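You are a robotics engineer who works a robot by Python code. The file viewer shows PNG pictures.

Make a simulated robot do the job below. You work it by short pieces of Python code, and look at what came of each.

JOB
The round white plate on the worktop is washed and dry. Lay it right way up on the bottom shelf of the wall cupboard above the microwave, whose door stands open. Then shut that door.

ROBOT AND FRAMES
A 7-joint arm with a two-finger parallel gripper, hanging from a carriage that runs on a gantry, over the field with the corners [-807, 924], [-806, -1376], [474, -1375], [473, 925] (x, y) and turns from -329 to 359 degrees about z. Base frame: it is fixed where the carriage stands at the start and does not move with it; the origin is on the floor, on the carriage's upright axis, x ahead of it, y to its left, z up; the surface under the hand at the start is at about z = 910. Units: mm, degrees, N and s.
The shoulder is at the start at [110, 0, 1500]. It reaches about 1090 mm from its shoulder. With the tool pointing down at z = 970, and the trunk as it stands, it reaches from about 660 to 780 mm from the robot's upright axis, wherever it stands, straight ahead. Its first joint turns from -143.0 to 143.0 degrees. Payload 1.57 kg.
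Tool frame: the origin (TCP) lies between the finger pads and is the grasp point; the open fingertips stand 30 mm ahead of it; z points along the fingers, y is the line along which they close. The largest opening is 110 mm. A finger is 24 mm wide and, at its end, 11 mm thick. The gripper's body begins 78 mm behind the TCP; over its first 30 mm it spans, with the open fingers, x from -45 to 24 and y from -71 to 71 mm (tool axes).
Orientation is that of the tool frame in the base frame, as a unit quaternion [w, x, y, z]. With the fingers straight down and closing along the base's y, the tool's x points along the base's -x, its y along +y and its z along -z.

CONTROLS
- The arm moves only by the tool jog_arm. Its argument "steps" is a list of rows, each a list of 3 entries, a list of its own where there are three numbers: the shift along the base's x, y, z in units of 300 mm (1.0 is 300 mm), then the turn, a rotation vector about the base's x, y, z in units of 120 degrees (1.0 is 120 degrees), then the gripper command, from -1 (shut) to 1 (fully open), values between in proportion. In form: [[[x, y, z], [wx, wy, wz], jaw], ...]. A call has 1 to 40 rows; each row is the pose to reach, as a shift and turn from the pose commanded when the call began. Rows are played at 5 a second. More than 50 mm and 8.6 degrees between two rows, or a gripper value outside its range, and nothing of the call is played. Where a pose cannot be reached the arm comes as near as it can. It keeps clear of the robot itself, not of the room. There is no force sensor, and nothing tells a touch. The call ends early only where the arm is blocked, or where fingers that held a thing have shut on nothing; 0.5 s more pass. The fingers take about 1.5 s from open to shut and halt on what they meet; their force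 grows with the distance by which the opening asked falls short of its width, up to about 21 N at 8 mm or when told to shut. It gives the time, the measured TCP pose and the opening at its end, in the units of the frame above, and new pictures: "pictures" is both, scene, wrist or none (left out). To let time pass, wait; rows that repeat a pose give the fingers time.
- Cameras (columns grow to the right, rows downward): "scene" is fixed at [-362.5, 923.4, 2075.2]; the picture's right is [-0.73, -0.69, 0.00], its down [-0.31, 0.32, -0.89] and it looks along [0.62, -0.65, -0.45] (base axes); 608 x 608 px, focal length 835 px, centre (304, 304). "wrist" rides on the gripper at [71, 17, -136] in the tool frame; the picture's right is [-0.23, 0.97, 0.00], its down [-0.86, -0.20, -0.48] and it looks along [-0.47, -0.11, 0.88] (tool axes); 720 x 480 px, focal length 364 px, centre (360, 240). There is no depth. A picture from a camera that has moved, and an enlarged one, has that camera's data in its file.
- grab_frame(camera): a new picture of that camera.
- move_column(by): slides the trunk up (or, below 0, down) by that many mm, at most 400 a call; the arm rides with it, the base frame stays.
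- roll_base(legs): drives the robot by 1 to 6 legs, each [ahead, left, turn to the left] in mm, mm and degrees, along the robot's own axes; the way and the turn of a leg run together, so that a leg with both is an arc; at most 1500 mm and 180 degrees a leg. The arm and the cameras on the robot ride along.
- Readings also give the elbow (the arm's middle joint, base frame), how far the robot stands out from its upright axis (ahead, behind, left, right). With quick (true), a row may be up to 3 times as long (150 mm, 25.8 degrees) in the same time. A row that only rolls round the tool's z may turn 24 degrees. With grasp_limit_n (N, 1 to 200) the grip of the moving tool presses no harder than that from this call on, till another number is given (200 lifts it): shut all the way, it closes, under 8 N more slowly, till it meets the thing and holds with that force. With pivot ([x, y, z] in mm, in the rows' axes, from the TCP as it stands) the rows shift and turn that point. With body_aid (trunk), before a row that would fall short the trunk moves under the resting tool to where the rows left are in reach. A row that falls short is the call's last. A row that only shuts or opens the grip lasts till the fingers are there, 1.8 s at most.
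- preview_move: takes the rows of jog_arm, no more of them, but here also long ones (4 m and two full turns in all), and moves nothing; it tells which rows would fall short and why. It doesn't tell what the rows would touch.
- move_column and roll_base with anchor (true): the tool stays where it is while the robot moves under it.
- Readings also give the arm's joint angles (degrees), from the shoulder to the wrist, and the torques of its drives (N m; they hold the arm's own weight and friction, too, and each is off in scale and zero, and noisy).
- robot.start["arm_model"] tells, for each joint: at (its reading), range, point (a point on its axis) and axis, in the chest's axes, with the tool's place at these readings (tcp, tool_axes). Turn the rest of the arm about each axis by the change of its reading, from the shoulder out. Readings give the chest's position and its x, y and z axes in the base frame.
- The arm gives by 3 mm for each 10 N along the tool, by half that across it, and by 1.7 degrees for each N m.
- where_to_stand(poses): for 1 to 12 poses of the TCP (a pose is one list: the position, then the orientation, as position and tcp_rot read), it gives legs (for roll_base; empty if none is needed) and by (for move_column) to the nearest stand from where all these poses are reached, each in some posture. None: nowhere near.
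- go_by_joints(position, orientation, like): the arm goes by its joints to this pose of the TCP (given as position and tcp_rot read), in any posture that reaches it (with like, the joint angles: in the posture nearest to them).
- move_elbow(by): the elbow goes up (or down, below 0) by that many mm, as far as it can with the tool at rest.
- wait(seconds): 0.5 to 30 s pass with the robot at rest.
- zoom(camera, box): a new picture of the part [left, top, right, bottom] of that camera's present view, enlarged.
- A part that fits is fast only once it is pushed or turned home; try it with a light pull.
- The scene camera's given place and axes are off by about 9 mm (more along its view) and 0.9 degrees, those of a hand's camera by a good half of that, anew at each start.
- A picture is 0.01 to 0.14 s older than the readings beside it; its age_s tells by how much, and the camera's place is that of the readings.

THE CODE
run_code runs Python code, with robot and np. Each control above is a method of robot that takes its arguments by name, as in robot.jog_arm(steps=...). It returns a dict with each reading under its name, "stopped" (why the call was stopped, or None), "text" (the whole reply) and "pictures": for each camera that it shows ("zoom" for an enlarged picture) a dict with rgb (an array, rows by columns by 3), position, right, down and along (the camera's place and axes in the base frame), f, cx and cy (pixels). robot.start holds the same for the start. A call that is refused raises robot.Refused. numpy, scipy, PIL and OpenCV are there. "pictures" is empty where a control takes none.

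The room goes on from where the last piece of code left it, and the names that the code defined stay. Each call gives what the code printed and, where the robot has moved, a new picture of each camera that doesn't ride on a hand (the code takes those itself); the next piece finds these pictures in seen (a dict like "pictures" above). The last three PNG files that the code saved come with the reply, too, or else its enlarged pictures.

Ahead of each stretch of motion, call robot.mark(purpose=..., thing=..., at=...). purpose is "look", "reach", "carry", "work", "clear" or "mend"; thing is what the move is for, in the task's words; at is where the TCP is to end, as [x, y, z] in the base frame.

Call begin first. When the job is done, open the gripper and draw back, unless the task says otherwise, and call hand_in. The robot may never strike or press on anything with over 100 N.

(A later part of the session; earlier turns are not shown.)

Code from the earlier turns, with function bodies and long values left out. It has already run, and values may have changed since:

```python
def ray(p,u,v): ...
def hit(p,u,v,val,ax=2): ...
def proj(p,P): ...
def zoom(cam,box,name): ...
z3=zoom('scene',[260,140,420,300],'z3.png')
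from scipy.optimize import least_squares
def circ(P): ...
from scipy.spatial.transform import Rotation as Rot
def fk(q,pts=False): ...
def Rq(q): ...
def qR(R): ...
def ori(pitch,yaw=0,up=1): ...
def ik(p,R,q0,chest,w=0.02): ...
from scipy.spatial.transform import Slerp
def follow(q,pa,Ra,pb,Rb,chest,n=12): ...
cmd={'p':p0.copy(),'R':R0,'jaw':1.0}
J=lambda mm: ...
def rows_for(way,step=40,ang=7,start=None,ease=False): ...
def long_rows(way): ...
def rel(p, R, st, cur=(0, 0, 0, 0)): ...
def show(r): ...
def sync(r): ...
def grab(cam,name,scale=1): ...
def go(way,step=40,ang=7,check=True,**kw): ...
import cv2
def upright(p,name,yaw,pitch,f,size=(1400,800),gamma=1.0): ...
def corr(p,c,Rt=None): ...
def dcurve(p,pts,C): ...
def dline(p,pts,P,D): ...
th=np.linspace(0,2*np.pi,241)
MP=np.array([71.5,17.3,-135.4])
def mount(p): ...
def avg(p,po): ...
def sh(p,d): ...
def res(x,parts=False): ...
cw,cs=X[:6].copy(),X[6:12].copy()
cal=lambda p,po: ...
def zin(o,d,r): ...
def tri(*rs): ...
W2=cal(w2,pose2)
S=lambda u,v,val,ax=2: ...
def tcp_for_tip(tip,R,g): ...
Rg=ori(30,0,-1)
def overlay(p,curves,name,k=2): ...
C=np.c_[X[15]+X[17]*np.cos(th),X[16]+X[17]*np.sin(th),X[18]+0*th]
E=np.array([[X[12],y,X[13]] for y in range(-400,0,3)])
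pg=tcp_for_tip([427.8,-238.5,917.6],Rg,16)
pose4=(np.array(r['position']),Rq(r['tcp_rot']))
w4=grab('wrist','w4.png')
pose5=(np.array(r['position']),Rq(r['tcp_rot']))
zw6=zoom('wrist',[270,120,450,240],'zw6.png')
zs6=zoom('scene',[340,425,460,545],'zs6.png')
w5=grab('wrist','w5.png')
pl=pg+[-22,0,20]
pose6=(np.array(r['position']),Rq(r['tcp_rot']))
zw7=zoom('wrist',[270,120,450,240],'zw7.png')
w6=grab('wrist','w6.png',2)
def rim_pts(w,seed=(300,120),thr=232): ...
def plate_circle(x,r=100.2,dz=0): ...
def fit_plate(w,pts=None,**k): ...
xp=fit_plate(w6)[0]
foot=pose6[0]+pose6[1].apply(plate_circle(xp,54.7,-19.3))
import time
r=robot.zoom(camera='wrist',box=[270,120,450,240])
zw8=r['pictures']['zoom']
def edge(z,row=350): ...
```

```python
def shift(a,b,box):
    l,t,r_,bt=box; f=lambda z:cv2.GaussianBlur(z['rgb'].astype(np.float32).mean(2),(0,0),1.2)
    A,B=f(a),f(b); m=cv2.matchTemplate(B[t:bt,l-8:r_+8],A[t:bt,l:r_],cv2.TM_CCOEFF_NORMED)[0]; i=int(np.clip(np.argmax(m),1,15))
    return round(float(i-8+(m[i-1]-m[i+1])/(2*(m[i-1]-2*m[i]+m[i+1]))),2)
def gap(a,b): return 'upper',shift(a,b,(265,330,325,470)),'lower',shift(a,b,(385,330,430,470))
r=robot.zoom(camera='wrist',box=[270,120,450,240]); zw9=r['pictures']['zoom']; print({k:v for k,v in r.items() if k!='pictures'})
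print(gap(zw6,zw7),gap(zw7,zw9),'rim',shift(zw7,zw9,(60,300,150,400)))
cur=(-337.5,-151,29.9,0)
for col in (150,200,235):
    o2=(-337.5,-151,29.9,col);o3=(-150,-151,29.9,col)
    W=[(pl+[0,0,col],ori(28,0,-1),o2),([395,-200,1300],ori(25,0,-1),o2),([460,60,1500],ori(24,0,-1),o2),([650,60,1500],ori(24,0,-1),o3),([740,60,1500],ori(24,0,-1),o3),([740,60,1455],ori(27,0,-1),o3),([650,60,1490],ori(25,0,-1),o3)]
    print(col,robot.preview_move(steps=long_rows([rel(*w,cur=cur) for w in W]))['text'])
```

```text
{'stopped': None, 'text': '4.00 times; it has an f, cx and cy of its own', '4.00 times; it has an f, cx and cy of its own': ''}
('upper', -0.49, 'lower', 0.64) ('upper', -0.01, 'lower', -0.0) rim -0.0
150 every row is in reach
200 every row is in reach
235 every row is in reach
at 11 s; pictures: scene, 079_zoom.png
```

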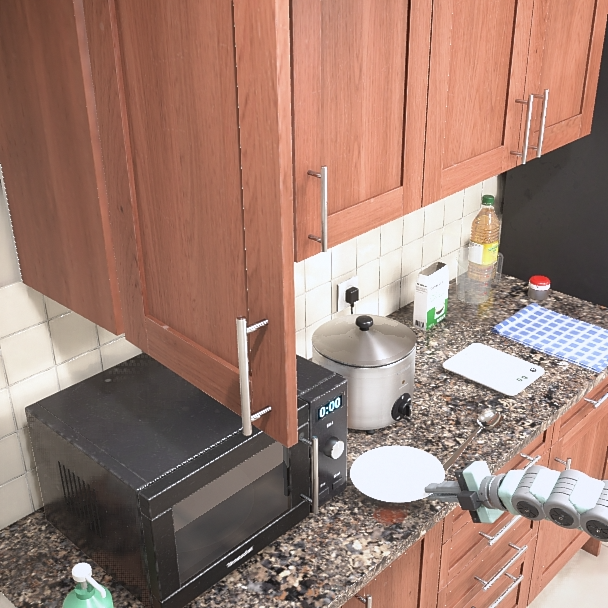

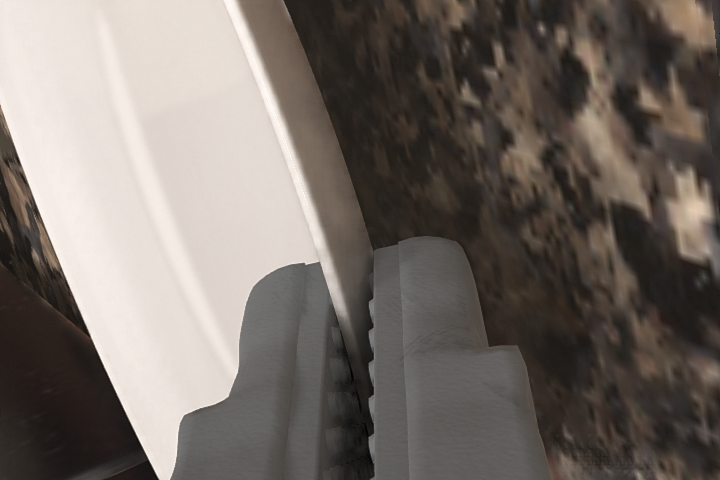

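```python
pl2=pl+[-8,-4,12]
robot.mark(purpose='carry',thing='round white plate',at=pl2.tolist())
r=go([(pl2,ori(24,0,-1),-1)],step=4)
zw10=zoom('wrist',[270,120,450,240],'zw10.png'); w7=grab('wrist','w7.png')
print(gap(zw7,zw10),'rim',shift(zw7,zw10,(60,300,150,400)),edge(zw10),fit_plate(w7))
```

```text
{'stopped': None, 'time': 12.7, 'position': [374.7, -241.3, 972.0], 'tcp_rot': [-0.385, 0.594, -0.593, 0.385], 'opening': 3.6, 'joint angles': [27.3, 0.6, 29.5, 25.0, 40.6, -10.9, -69.3], 'joint torques': [-0.55, 12.57, 10.16, 6.71, -0.51, 3.31, -0.06], 'elbow': [-87.2, -279.2, 1072.4], 'trunk travel left (down, up)': [-353.0, 242.0], 'robot x, y, heading': [-336.7, -150.2, 29.9], 'stands out': [607.0, 140.0, 112.0, 460.0], 'chest position': [-338.2, -151.4, 1412.8]}
zw10.png (480, 720, 3) 1453.9 360.0 480.0
('upper', -0.13, 'lower', 0.06) rim 2.58 100 (array([112.6,  -0. , -15.5,  -0. ,   5.2]), np.float64(0.5375810980331405))
at 13 s; pictures: scene, zw10.png, w7.png
```

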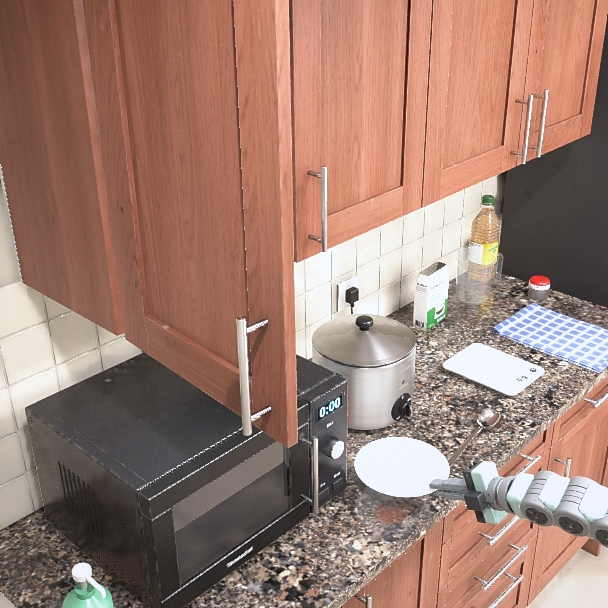

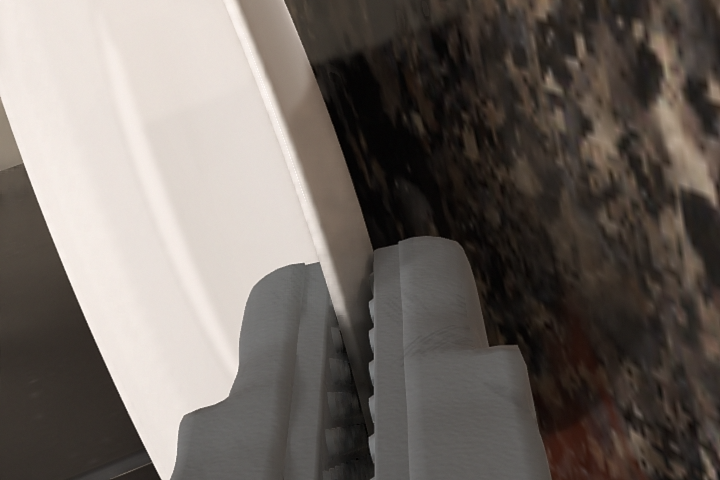

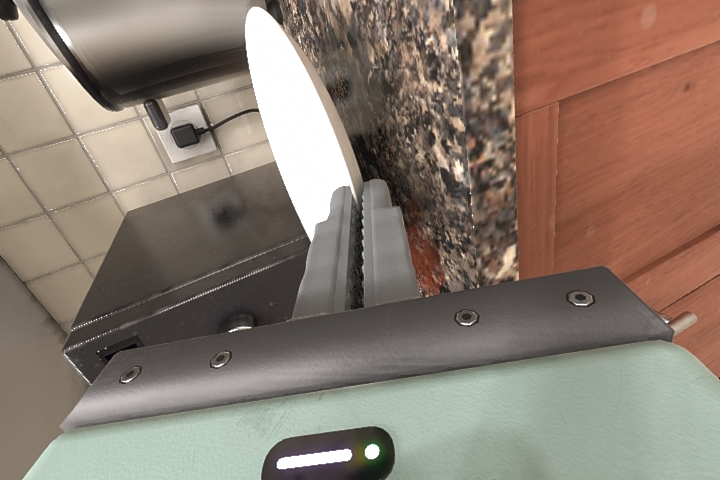

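```python
robot.mark(purpose='carry',thing='round white plate',at=(pl2+[0,0,225]).tolist())
r=robot.move_column(by=225); show(r); cmd['p']=cmd['p']+[0,0,225]
pose8=(np.array(r['position']),Rq(r['tcp_rot']))
zw11=zoom('wrist',[270,120,450,240],'zw11.png'); w8=grab('wrist','w8.png',2)
print(gap(zw10,zw11),'rim',shift(zw10,zw11,(60,300,150,400)),edge(zw11),fit_plate(w8))
```

```text
{'stopped': None, 'time': 15.8, 'position': [375.7, -240.8, 1196.7], 'tcp_rot': [-0.385, 0.594, -0.593, 0.385], 'opening': 3.6, 'joint angles': [26.8, 0.5, 29.7, 24.9, 40.4, -10.7, -68.8], 'joint torques': [0.72, 13.35, 10.28, 6.4, -0.62, 3.44, -0.07], 'elbow': [-87.1, -277.9, 1294.6], 'trunk travel left (down, up)': [-578.0, 17.0], 'robot x, y, heading': [-336.7, -150.2, 29.9], 'stands out': [608.0, 140.0, 112.0, 459.0], 'chest position': [-338.7, -152.1, 1639.2]}
zw11.png (480, 720, 3) 1453.9 360.0 480.0
('upper', 0.06, 'lower', -0.02) rim 0.1 100 (array([110.4,   0.3, -14.9,   0. ,   5.4]), np.float64(0.4433006216050627))
at 16 s; pictures: scene, zw11.png, w8.png
```

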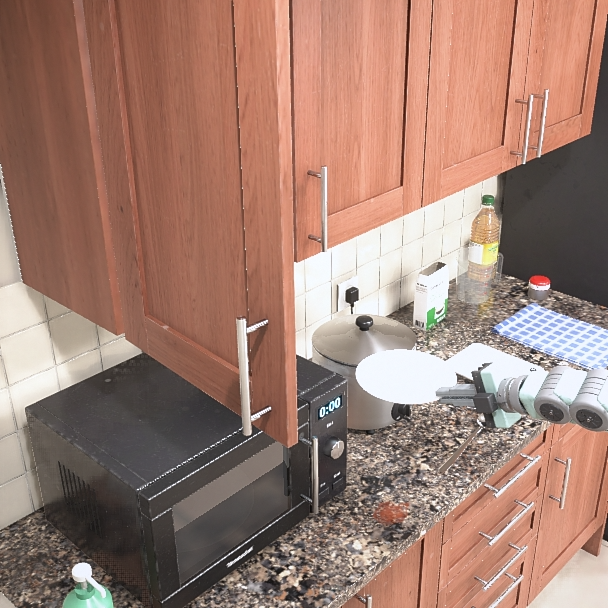

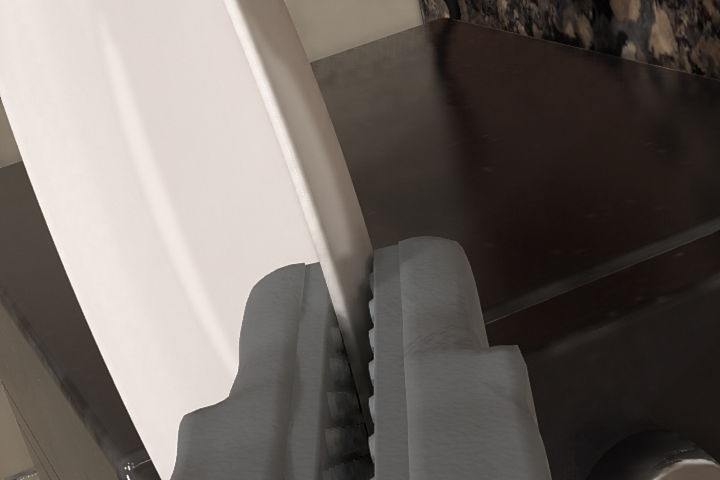

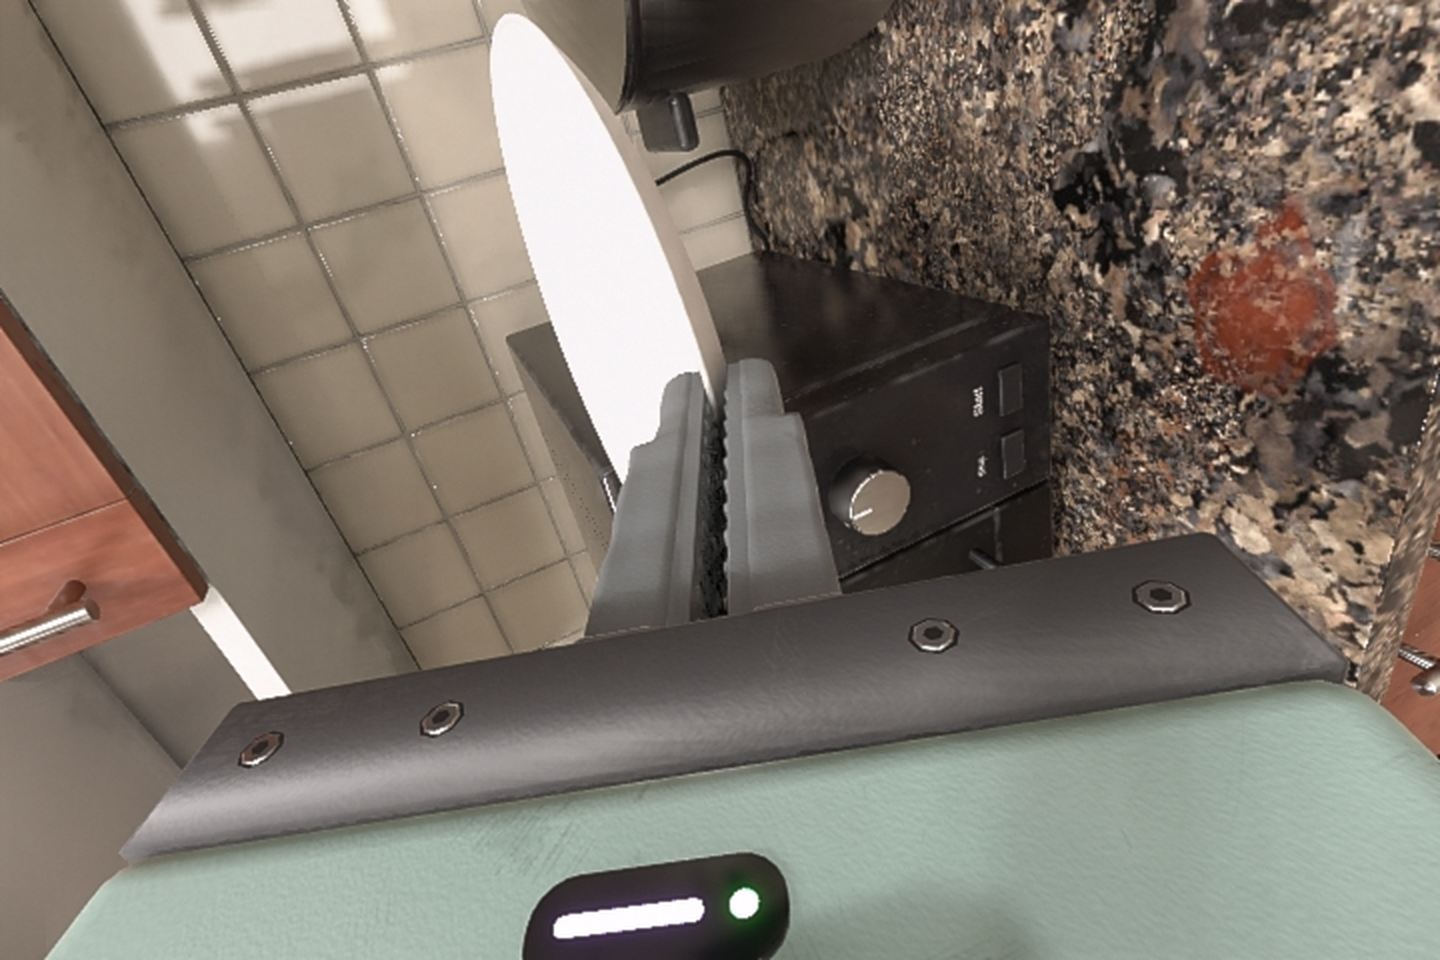

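```python
from scipy.special import comb
def smooth(ctrl,Rb,n,jaw,ramp=.3):
    P=np.array([cmd['p']]+[np.array(c,float) for c in ctrl]); k=len(P)-1
    t=np.linspace(0,1,400); B=sum(comb(k,i)*np.outer(t**i*(1-t)**(k-i),P[i]) for i in range(k+1))
    L=np.r_[0,np.cumsum(np.linalg.norm(np.diff(B,axis=0),axis=1))]; L/=L[-1]
    u=(np.arange(n)+.5)/n; v=np.minimum(1,np.minimum(u,1-u)/ramp); sA=np.minimum(1,np.cumsum(v)/v.sum())
    sl=Slerp([0,1],Rot.concatenate([cmd['R'],Rb]))
    return [(np.array([np.interp(a,L,B[:,j]) for j in range(3)]),sl(a),jaw) for a in sA]
robot.mark(purpose='carry',thing='round white plate',at=[445,60,1510])
r=go(smooth([[385,-205,1400],[445,60,1510]],ori(24,0,-1),18,-1),step=49,ang=8.5)
pose9=(np.array(r['position']),Rq(r['tcp_rot']))
zw12=zoom('wrist',[270,120,450,240],'zw12.png'); w9=grab('wrist','w9.png',2)
print(gap(zw10,zw12),'rim',shift(zw10,zw12,(60,300,150,400)))
u9=upright(cal(w9,pose9),'u9.png',20,5,800,size=(1200,1200),gamma=.8)
```

```text
{'stopped': None, 'time': 19.6, 'position': [444.8, 62.2, 1511.0], 'tcp_rot': [-0.385, 0.594, -0.593, 0.385], 'opening': 3.6, 'joint angles': [-4.1, 14.4, 28.6, 28.9, 24.4, -32.5, -54.4], 'joint torques': [0.65, 15.33, 8.32, 5.94, -2.13, 2.81, 0.02], 'elbow': [101.6, -65.0, 1472.1], 'trunk travel left (down, up)': [-578.0, 17.0], 'robot x, y, heading': [-336.7, -150.2, 29.9], 'stands out': [819.0, 140.0, 112.0, 232.0], 'chest position': [-338.7, -152.1, 1639.3]}
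zw12.png (480, 720, 3) 1453.9 360.0 480.0
('upper', 0.03, 'lower', 0.2) rim -2.53
at 20 s; pictures: scene, zw12.png, w9.png, u9.png
```

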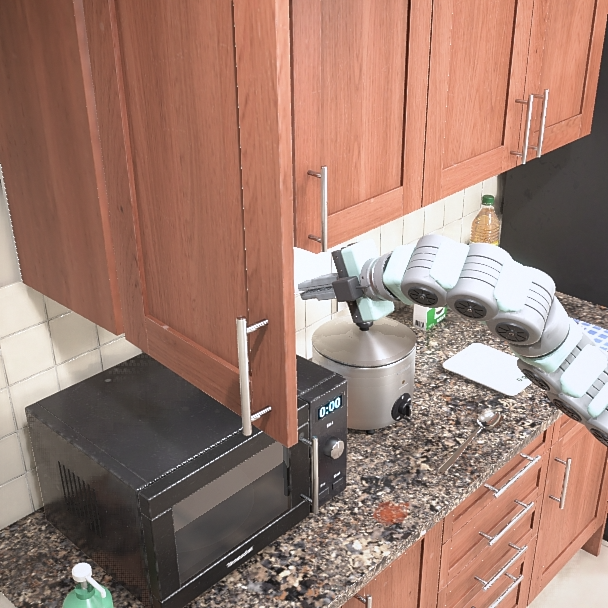

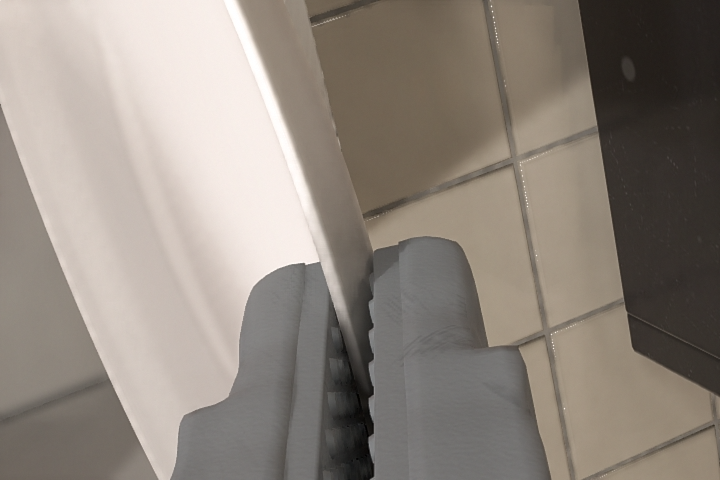

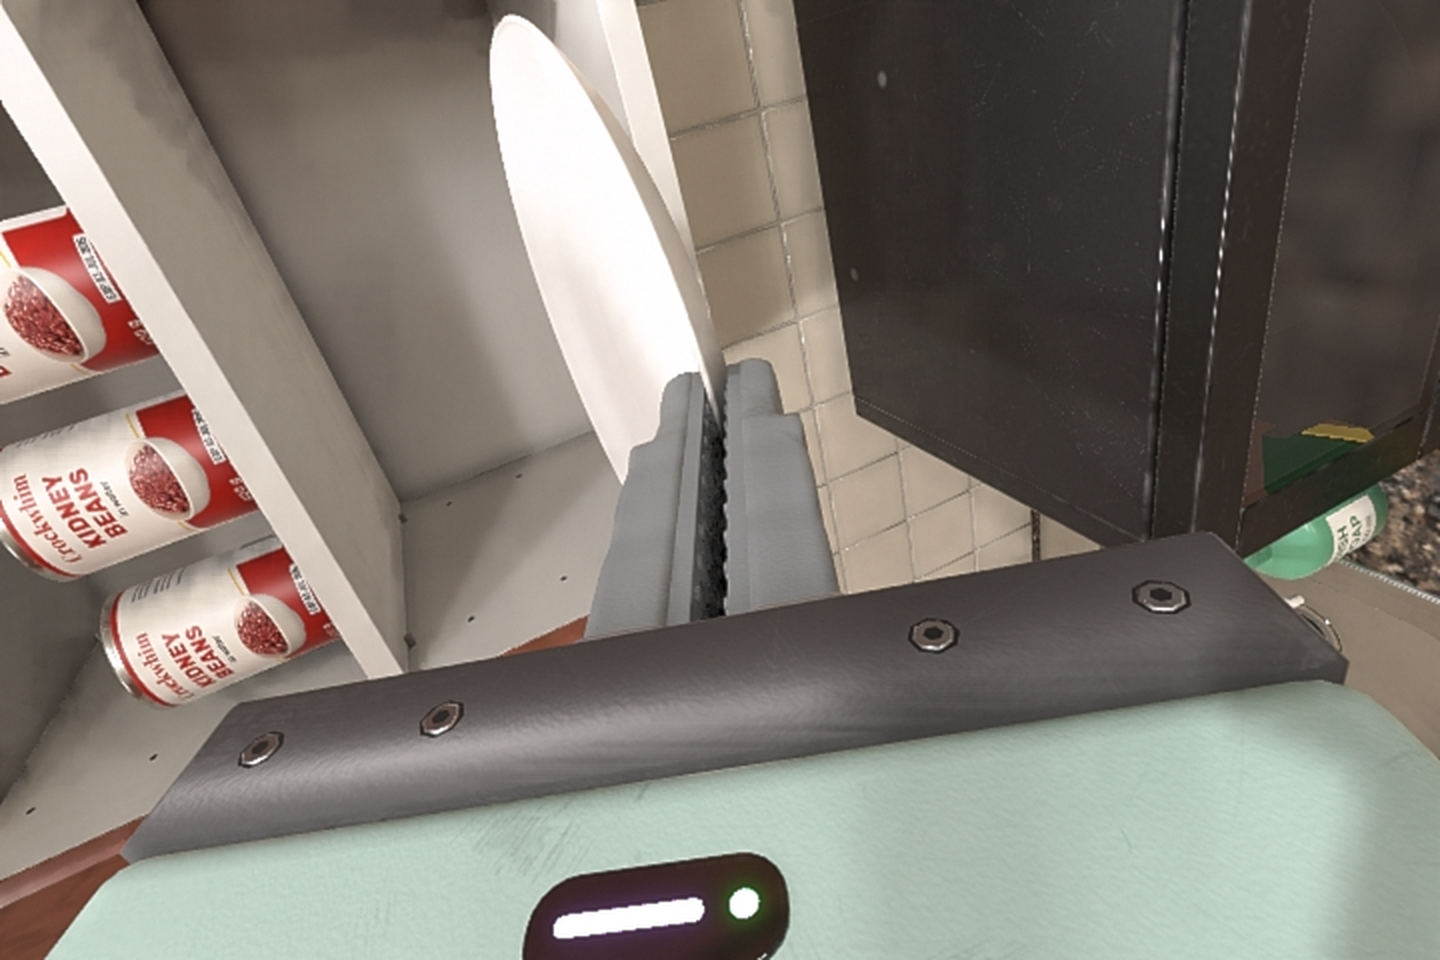

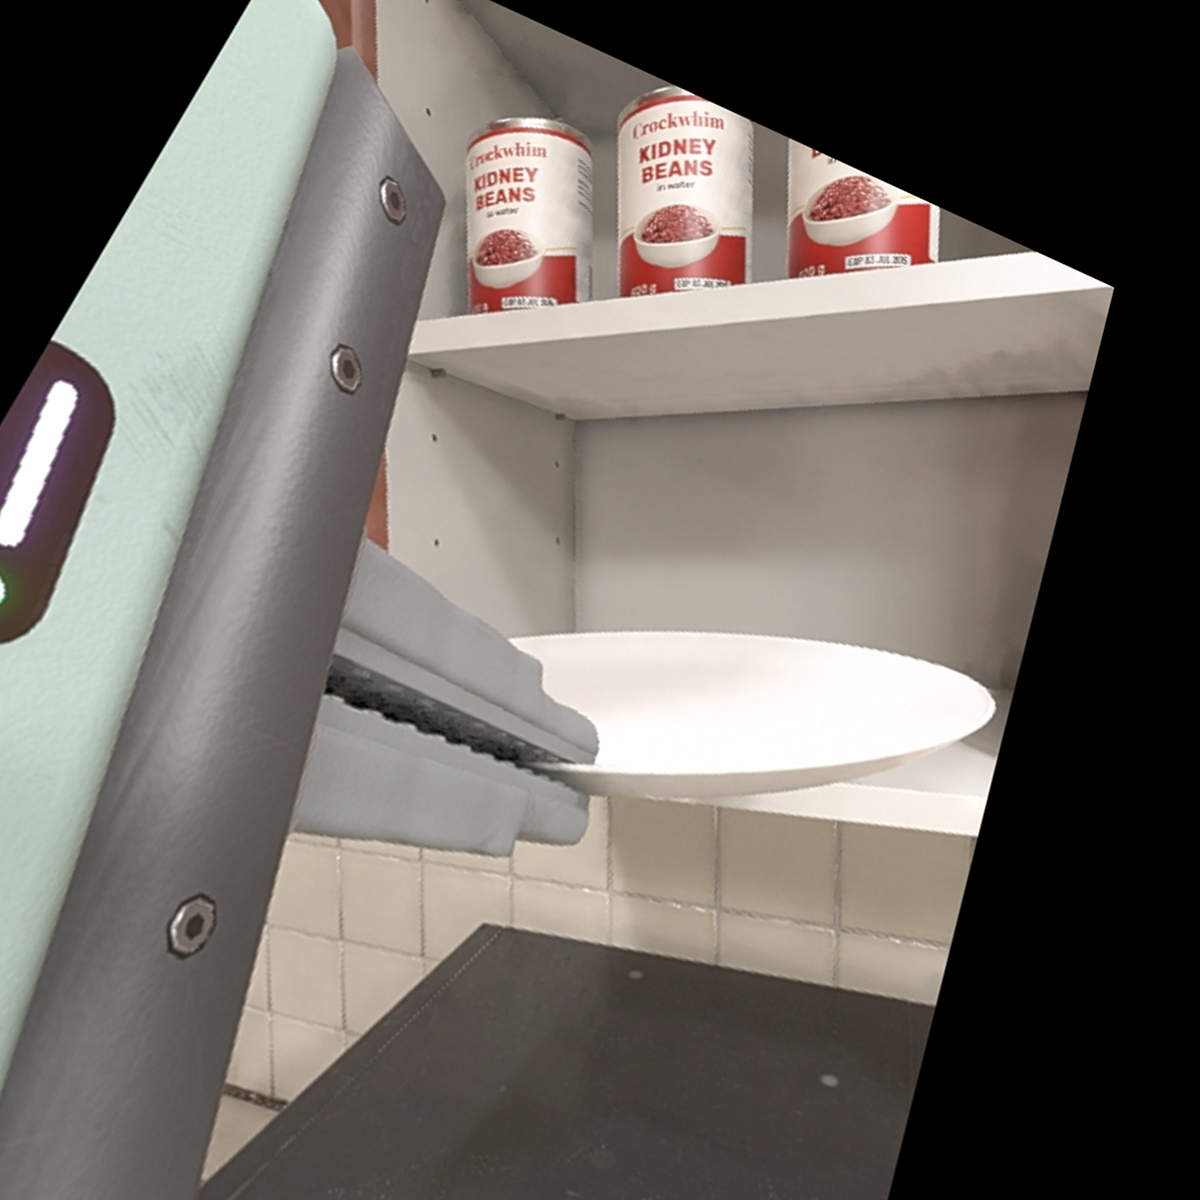

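```python
W8,W9=cal(w8,pose8),cal(w9,pose9)
def line_y(obs,x0=(700,1410)):
    f=least_squares(lambda x:np.concatenate([dline(p,np.array(pts)/2,[x[0],0,x[1]],[0,1,0]) for p,pts in obs]),x0); return f.x,f.fun
print('front lower edge',line_y([(W2,[(0,637),(155,800)]),(W8,[(210,588),(290,692)]),(W9,[(636,0),(670,140),(697,250)])]))
print('wall/underside',line_y([(W2,[(10,174),(208,480)]),(W8,[(30,0),(250,374),(415,668)])],(1000,1410)))
xf=line_y([(W2,[(0,637),(155,800)]),(W8,[(210,588),(290,692)]),(W9,[(636,0),(670,140),(697,250)])])[0][0]
H=lambda u,v,val,ax:hit(W9,u/2,v/2,val,ax)
print('shelf top',H(597,0,xf,0),H(630,130,xf,0))
print('left side front edge',H(587,616,xf,0),H(0,884,xf,0))
yl=H(587,616,xf,0)[1]-18
print('back-left corner',H(401,501,yl,1),H(590,433,yl,1),'upper shelf front-left',H(405,670,yl,1))
for x in (705,715,725): print(x,'upper shelf',H(32,0,x,0),H(405,670,x,0),H(0,103,x,0))
print('neighbour corner',tri(ray(W8,197/2,602/2),ray(corr(z3,cs),141,466)))
sc=corr(seen['scene'],cs)
for n,(u,v) in dict(body_top=(370,240),rail=(336,250),wr1=(432,234),wr2=(480,245),wr3=(540,270),body_bot=(365,322),w1b=(425,308),w3b=(510,345)).items(): print(n,hit(sc,u,v,61,1)-pose9[0])
zq=zoom('wrist',[230,0,410,120],'zq.png'); zr=zoom('scene',[280,150,608,478],'zr.png')
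```

```text
front lower edge (array([ 696.5, 1416.2]), array([-0.5, -2.8,  3.1, -0.1,  0.2, -0.3, -0.9]))
wall/underside (array([1015.6, 1417.7]), array([ 0.1, -0.1,  0.8, -1.5,  0.9]))
shelf top [ 696.5  -53.1 1434.9] [ 696.5    2.3 1435.3]
left side front edge [ 696.5  258.7 1542.8] [ 696.5  260.1 1864.1]
back-left corner [ 944.1  240.7 1644.2] [ 934.4  240.7 1472.2] upper shelf front-left [ 696.6  240.7 1648.8]
705 upper shelf [ 705.   -91.6 1645. ] [ 705.   246.2 1650.8] [ 705.   -62.8 1672.8]
715 upper shelf [ 715.   -93.7 1647.3] [ 715.   252.7 1653.3] [ 715.   -64.2 1675.8]
725 upper shelf [ 725.   -95.7 1649.6] [ 725.   259.2 1655.7] [ 725.   -65.5 1678.8]
neighbour corner (array([ 677.6, -127. , 1419.6]), [1.7, 1.7])
body_top [-99.5  -1.2 104.7]
rail [-34.5  -1.2  70.2]
wr1 [-205.5   -1.2  143.2]
wr2 [-280.1   -1.2  148.7]
wr3 [-366.4   -1.2  140.6]
body_bot [-94.6  -1.2 -30.1]
w1b [-201.9   -1.2   31.2]
w3b [-338.4   -1.2   25.1]
zq.png (480, 720, 3) 1453.9 520.0 960.0
zr.png (608, 608, 3) 1548.2 44.5 285.5
at 20 s; pictures: zq.png, zr.png
```

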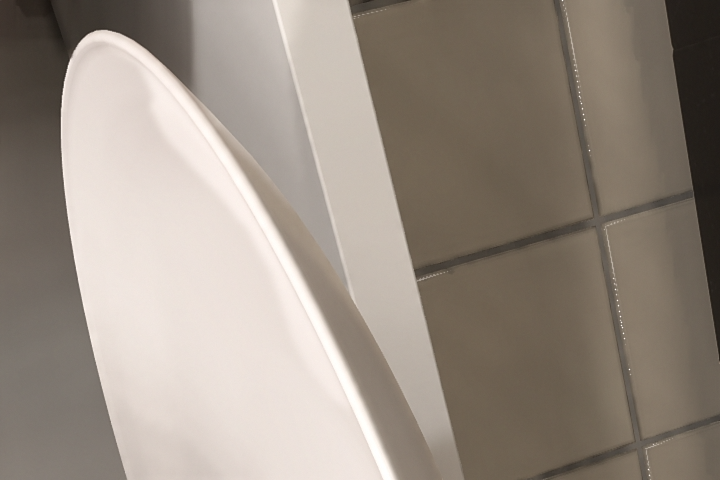

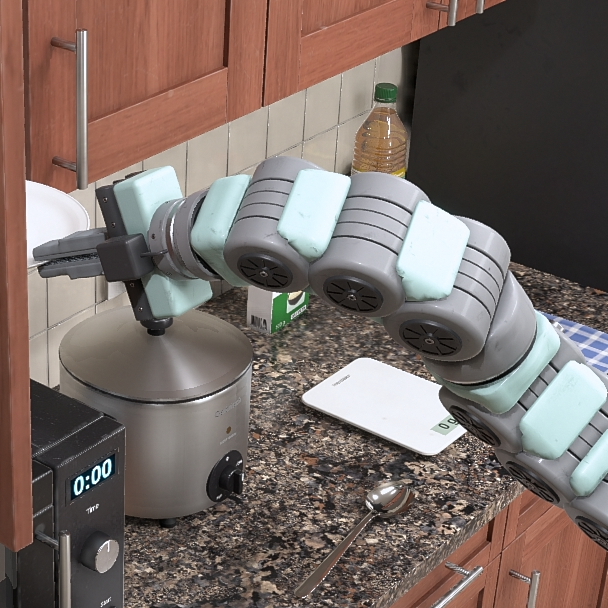

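```python
cur=(-337.5,-151,29.9,225); st=(-337.5+255,-151,29.9,225)
W=[([725,62,1462],ori(25,0,-1),st),([680,62,1485],ori(25,0,-1),st)]
t=robot.preview_move(steps=long_rows([rel(*w,cur=cur) for w in W]))['text']; print(t)
if 'every row' in t:
    robot.mark(purpose='carry',thing='round white plate',at=[700,62,1510])
    h=np.radians(29.9)
    r=robot.roll_base(legs=[[255*np.cos(h),-255*np.sin(h),0]]); show(r); print(r['text'][:150])
    pose10=(np.array(r['position']),Rq(r['tcp_rot']))
    zw13=zoom('wrist',[270,120,450,240],'zw13.png'); w10=grab('wrist','w10.png',2)
    print(gap(zw10,zw13),'rim',shift(zw12,zw13,(60,300,150,400)))
    u10=upright(cal(w10,pose10),'u10.png',20,15,800,size=(1200,1200),gamma=.8)
```

```text
every row is in reach
{'stopped': None, 'time': 21.6, 'position': [700.5, 60.1, 1510.2], 'tcp_rot': [0.385, -0.593, 0.593, -0.385], 'opening': 3.6, 'joint angles': [-4.0, 14.4, 28.6, 28.9, 24.4, -32.5, -54.4], 'joint torques': [0.29, 15.86, 7.71, 5.67, -2.06, 2.94, -0.01], 'elbow': [355.5, -66.0, 1468.5], 'trunk travel left (down, up)': [-578.0, 17.0], 'robot x, y, heading': [-77.9, -149.9, 30.1], 'stands out': [819.0, 140.0, 112.0, 232.0], 'chest position': [-82.4, -150.6, 1640.1]}
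time: 21.6
position: [700.5, 60.1, 1510.2]
tcp_rot: [0.385, -0.593, 0.593, -0.385]
opening: 3.6
joint angles: [-4.0, 14.4, 28.6, 28.9, 24.4, -32.5, -5
zw13.png (480, 720, 3) 1453.9 360.0 480.0
('upper', 0.21, 'lower', 1.88) rim 0.49
at 22 s; pictures: scene, zw13.png, w10.png, u10.png
```

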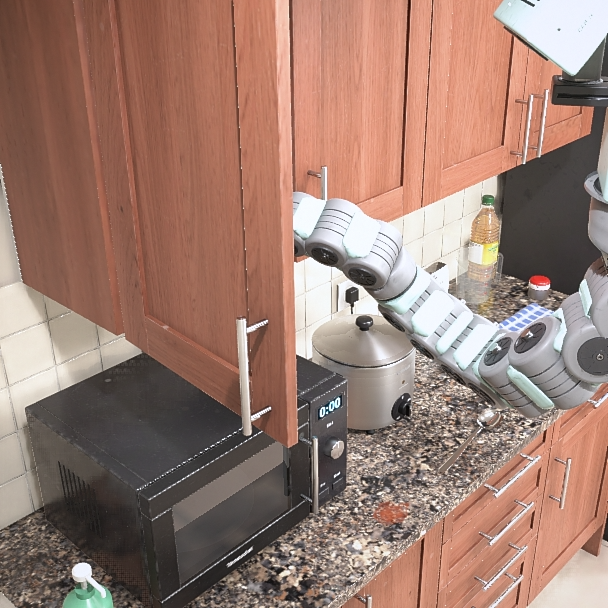

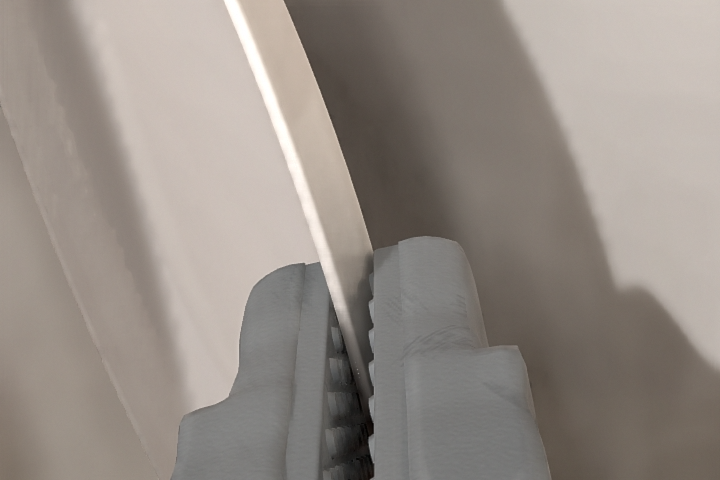

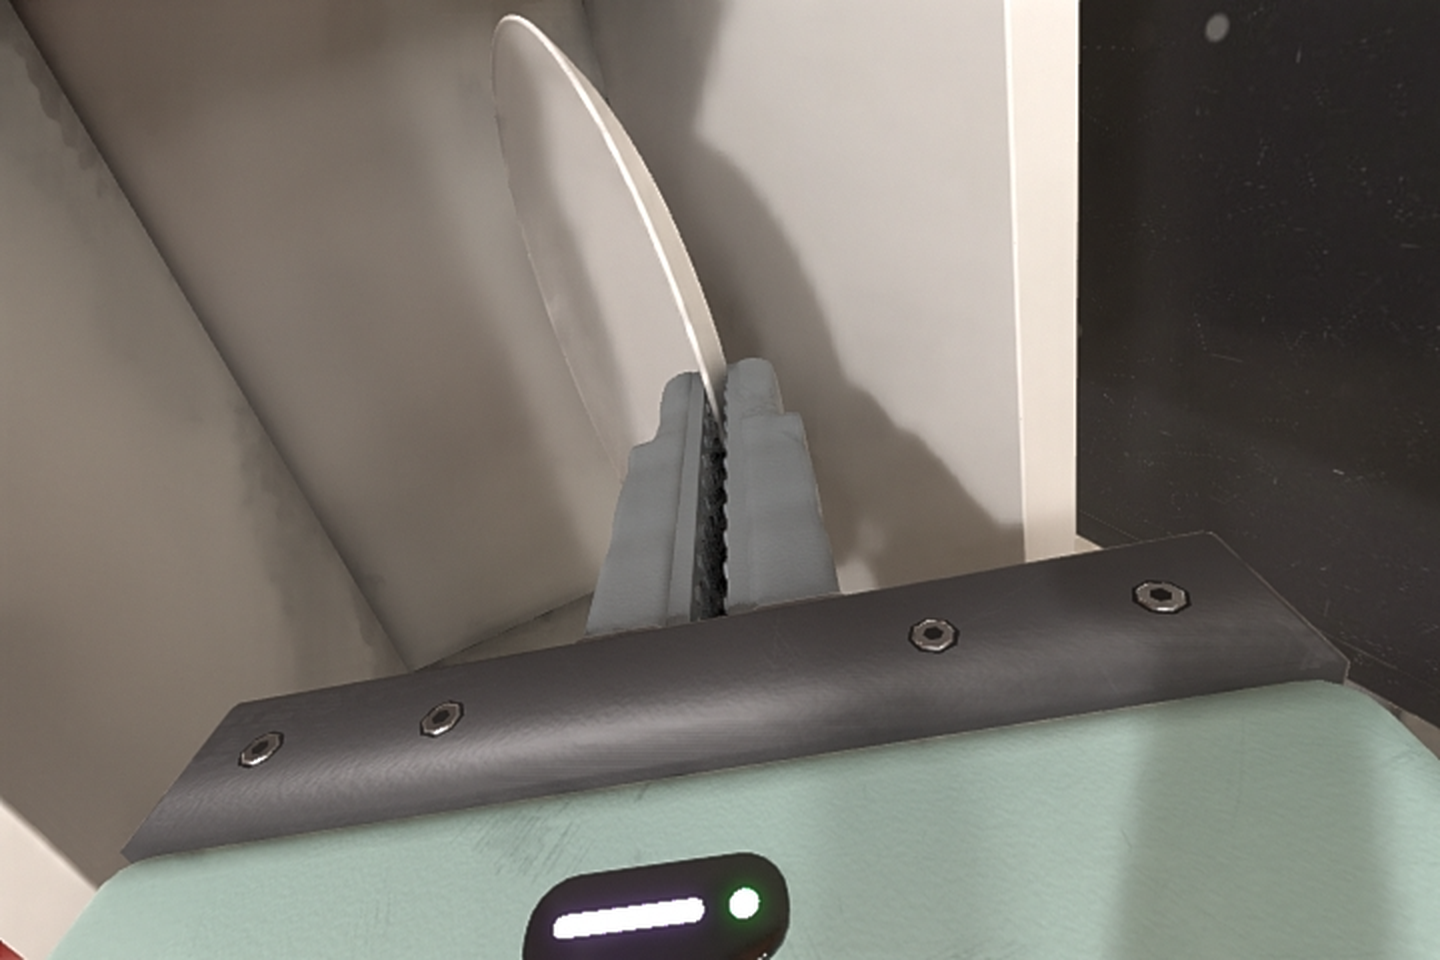

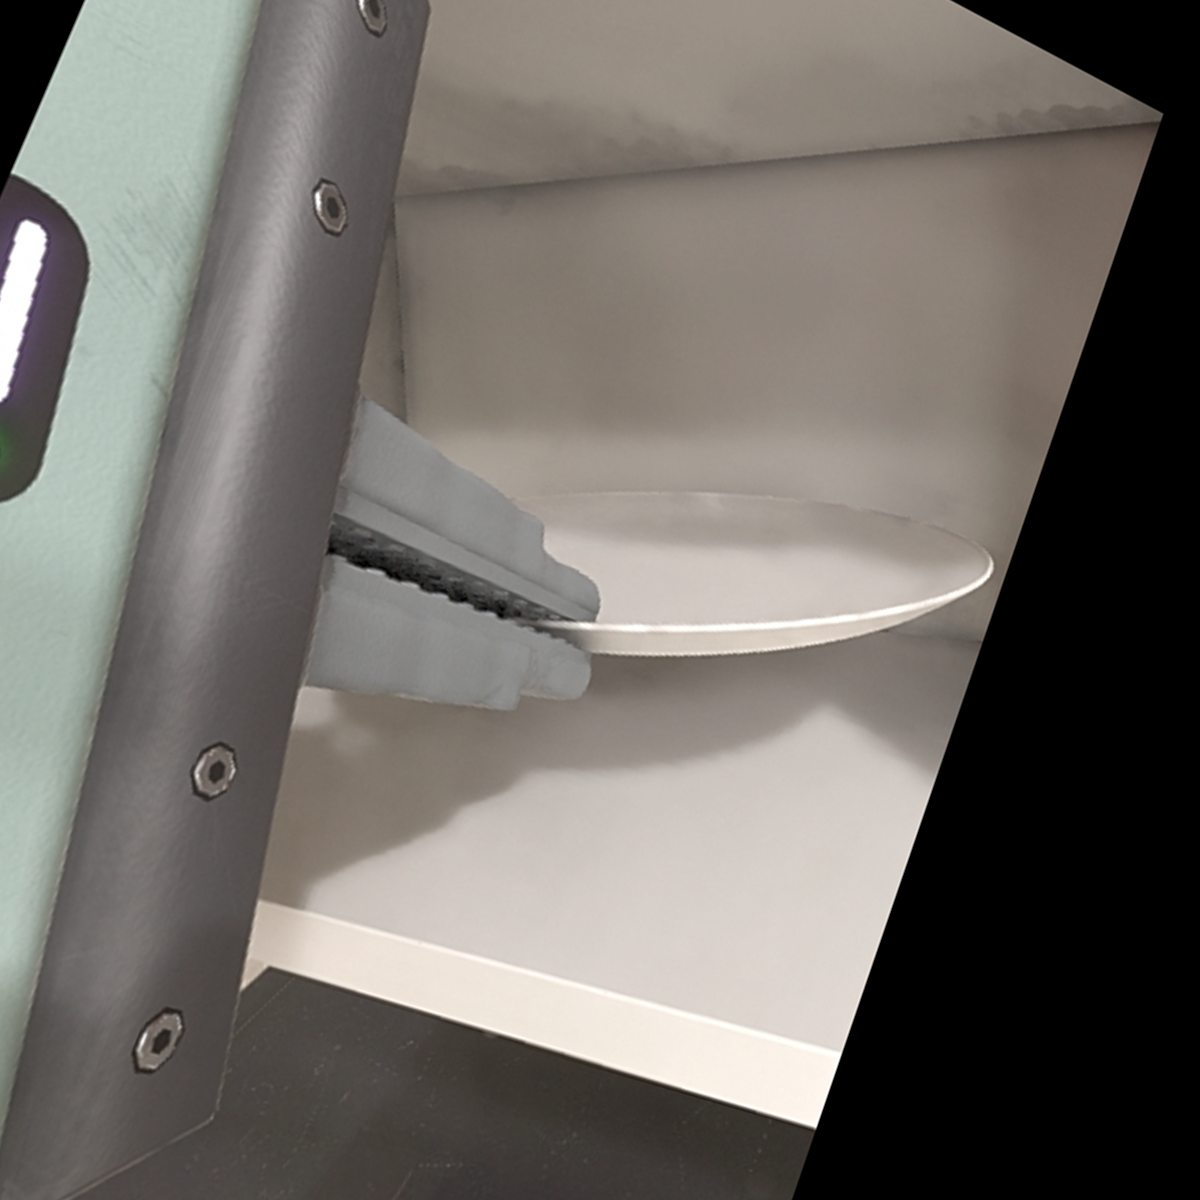

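```python
W10=cal(w10,pose10)
print('front top edge',line_y([(W9,[(597,0),(615,68),(633,136)]),(W10,[(1004,0),(1015,280),(1026,560)])]))
print('front lower edge',line_y([(W2,[(0,637),(155,800)]),(W8,[(210,588),(290,692)]),(W9,[(636,0),(670,140),(697,250)]),(W10,[(1079,0),(1077,530)])]))
print('front lower edge',line_y([(W9,[(636,0),(670,140),(697,250)]),(W10,[(1079,0),(1077,530)])]))
print('upper back',line_y([(W9,[(142,0),(400,500)]),(W10,[(8,0),(412,668)])],(990,1650)))
print('corner',tri(ray(W9,401/2,501/2),ray(W10,413/2,669/2)))
print('back floor',hit(W10,582/2,0,1435),hit(W10,600/2,75/2,1435))
xp=np.array([111.3,0,-15.1,0,5.3])
for pit in (24,25,26,27):
    R_=ori(pit,0,-1); f_=R_.apply(plate_circle(xp,54.7,-19.3)); print(pit,'foot',f_[:,2].min(),f_[:,2].max(),f_[:,0].mean(),'finger low',R_.apply([0,1.9+11.5,30.5]),R_.apply([0,8+11.5,30.5]),R_.apply([0,8+17,-3]))
print(pose4[0]+pose4[1].apply([0,8+11.5,30.5]))
print(w10['position']-pose10[1].apply(MP),pose10[1].apply([0,0,1]),np.degrees(np.arcsin(-pose10[1].apply([0,0,1])[2])))
```

```text
front top edge (array([ 695.9, 1434.9]), array([ 0.2,  0. , -0.2,  0.7, -0. , -0.8]))
front lower edge (array([ 696. , 1416.1]), array([-0.7, -3. ,  2.9, -0.2,  0.5,  0. , -0.6,  0.1, -0.6]))
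front lower edge (array([ 695.9, 1416.2]), array([ 0.5,  0.1, -0.6,  0.4, -0.4]))
upper back (array([ 938.3, 1644.2]), array([ 0.3, -0.4,  2.8, -3.2]))
corner (array([ 965.4,  249.1, 1647.6]), [0.3, 0.3])
back floor [ 974.6  -57.9 1435. ] [ 978.7  -25.7 1435. ]
24 foot -23.350092238505855 -22.013552347129842 112.73140888138813 finger low [ 22.4   0.  -24.6] [ 19.9   0.  -30.2] [-12.9   0.  -21.6]
25 foot -24.928248435325003 -24.35543399216769 112.3184353542497 finger low [ 22.   0. -25.] [ 19.4   0.  -30.6] [-13.3   0.  -21.4]
26 foot -27.83535113756145 -25.35335684469915 111.87124854364924 finger low [ 21.5   0.  -25.4] [ 18.9   0.  -30.9] [-13.7   0.  -21.2]
27 foot -30.73397492219428 -26.343556819132225 111.38998466702128 finger low [ 21.1   0.  -25.8] [ 18.3   0.  -31.2] [-14.    0.  -20.9]
[ 421.6 -237.5  910. ]
[ 701.3   61.4 1512. ] [ 0.9  0.  -0.4] 24.013416618814936
at 22 s; pictures: none, as the robot has not moved
```

```python
cmd['p']=np.array([700.8,60.6,1510.8]); cmd['R']=ori(24,0,-1)
pd_=np.array([720,61,1466.5]); Rd=ori(29,0,-1)
robot.mark(purpose='carry',thing='round white plate',at=pd_.tolist())
r=go(smooth([[720,61,1495],pd_],Rd,10,-1,ramp=.45),step=49,ang=8.5)
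pose11=(np.array(r['position']),Rq(r['tcp_rot']))
zw14=zoom('wrist',[270,120,450,240],'zw14.png'); w11=grab('wrist','w11.png',2)
W11=cal(w11,pose11)
E2=np.array([[695.9,y,1434.9] for y in range(-100,260,3)])
overlay(W11,[E2,pose11[0]+pose11[1].apply(plate_circle(xp))],'o1.png')
```

```text
{'stopped': None, 'time': 23.8, 'position': [719.5, 62.1, 1466.9], 'tcp_rot': [-0.364, 0.608, -0.605, 0.362], 'opening': 3.6, 'joint angles': [-6.6, 14.1, 28.3, 26.6, 23.9, -31.0, -56.6], 'joint torques': [-0.25, 11.73, 7.48, 3.03, -1.4, 1.16, -0.01], 'elbow': [358.5, -58.0, 1453.0], 'trunk travel left (down, up)': [-578.0, 17.0], 'robot x, y, heading': [-77.5, -149.9, 30.1], 'stands out': [835.0, 140.0, 112.0, 241.0], 'chest position': [-81.3, -151.0, 1639.8]}
zw14.png (480, 720, 3) 1453.9 360.0 480.0
at 24 s; pictures: scene, zw14.png, w11.png, o1.png
```

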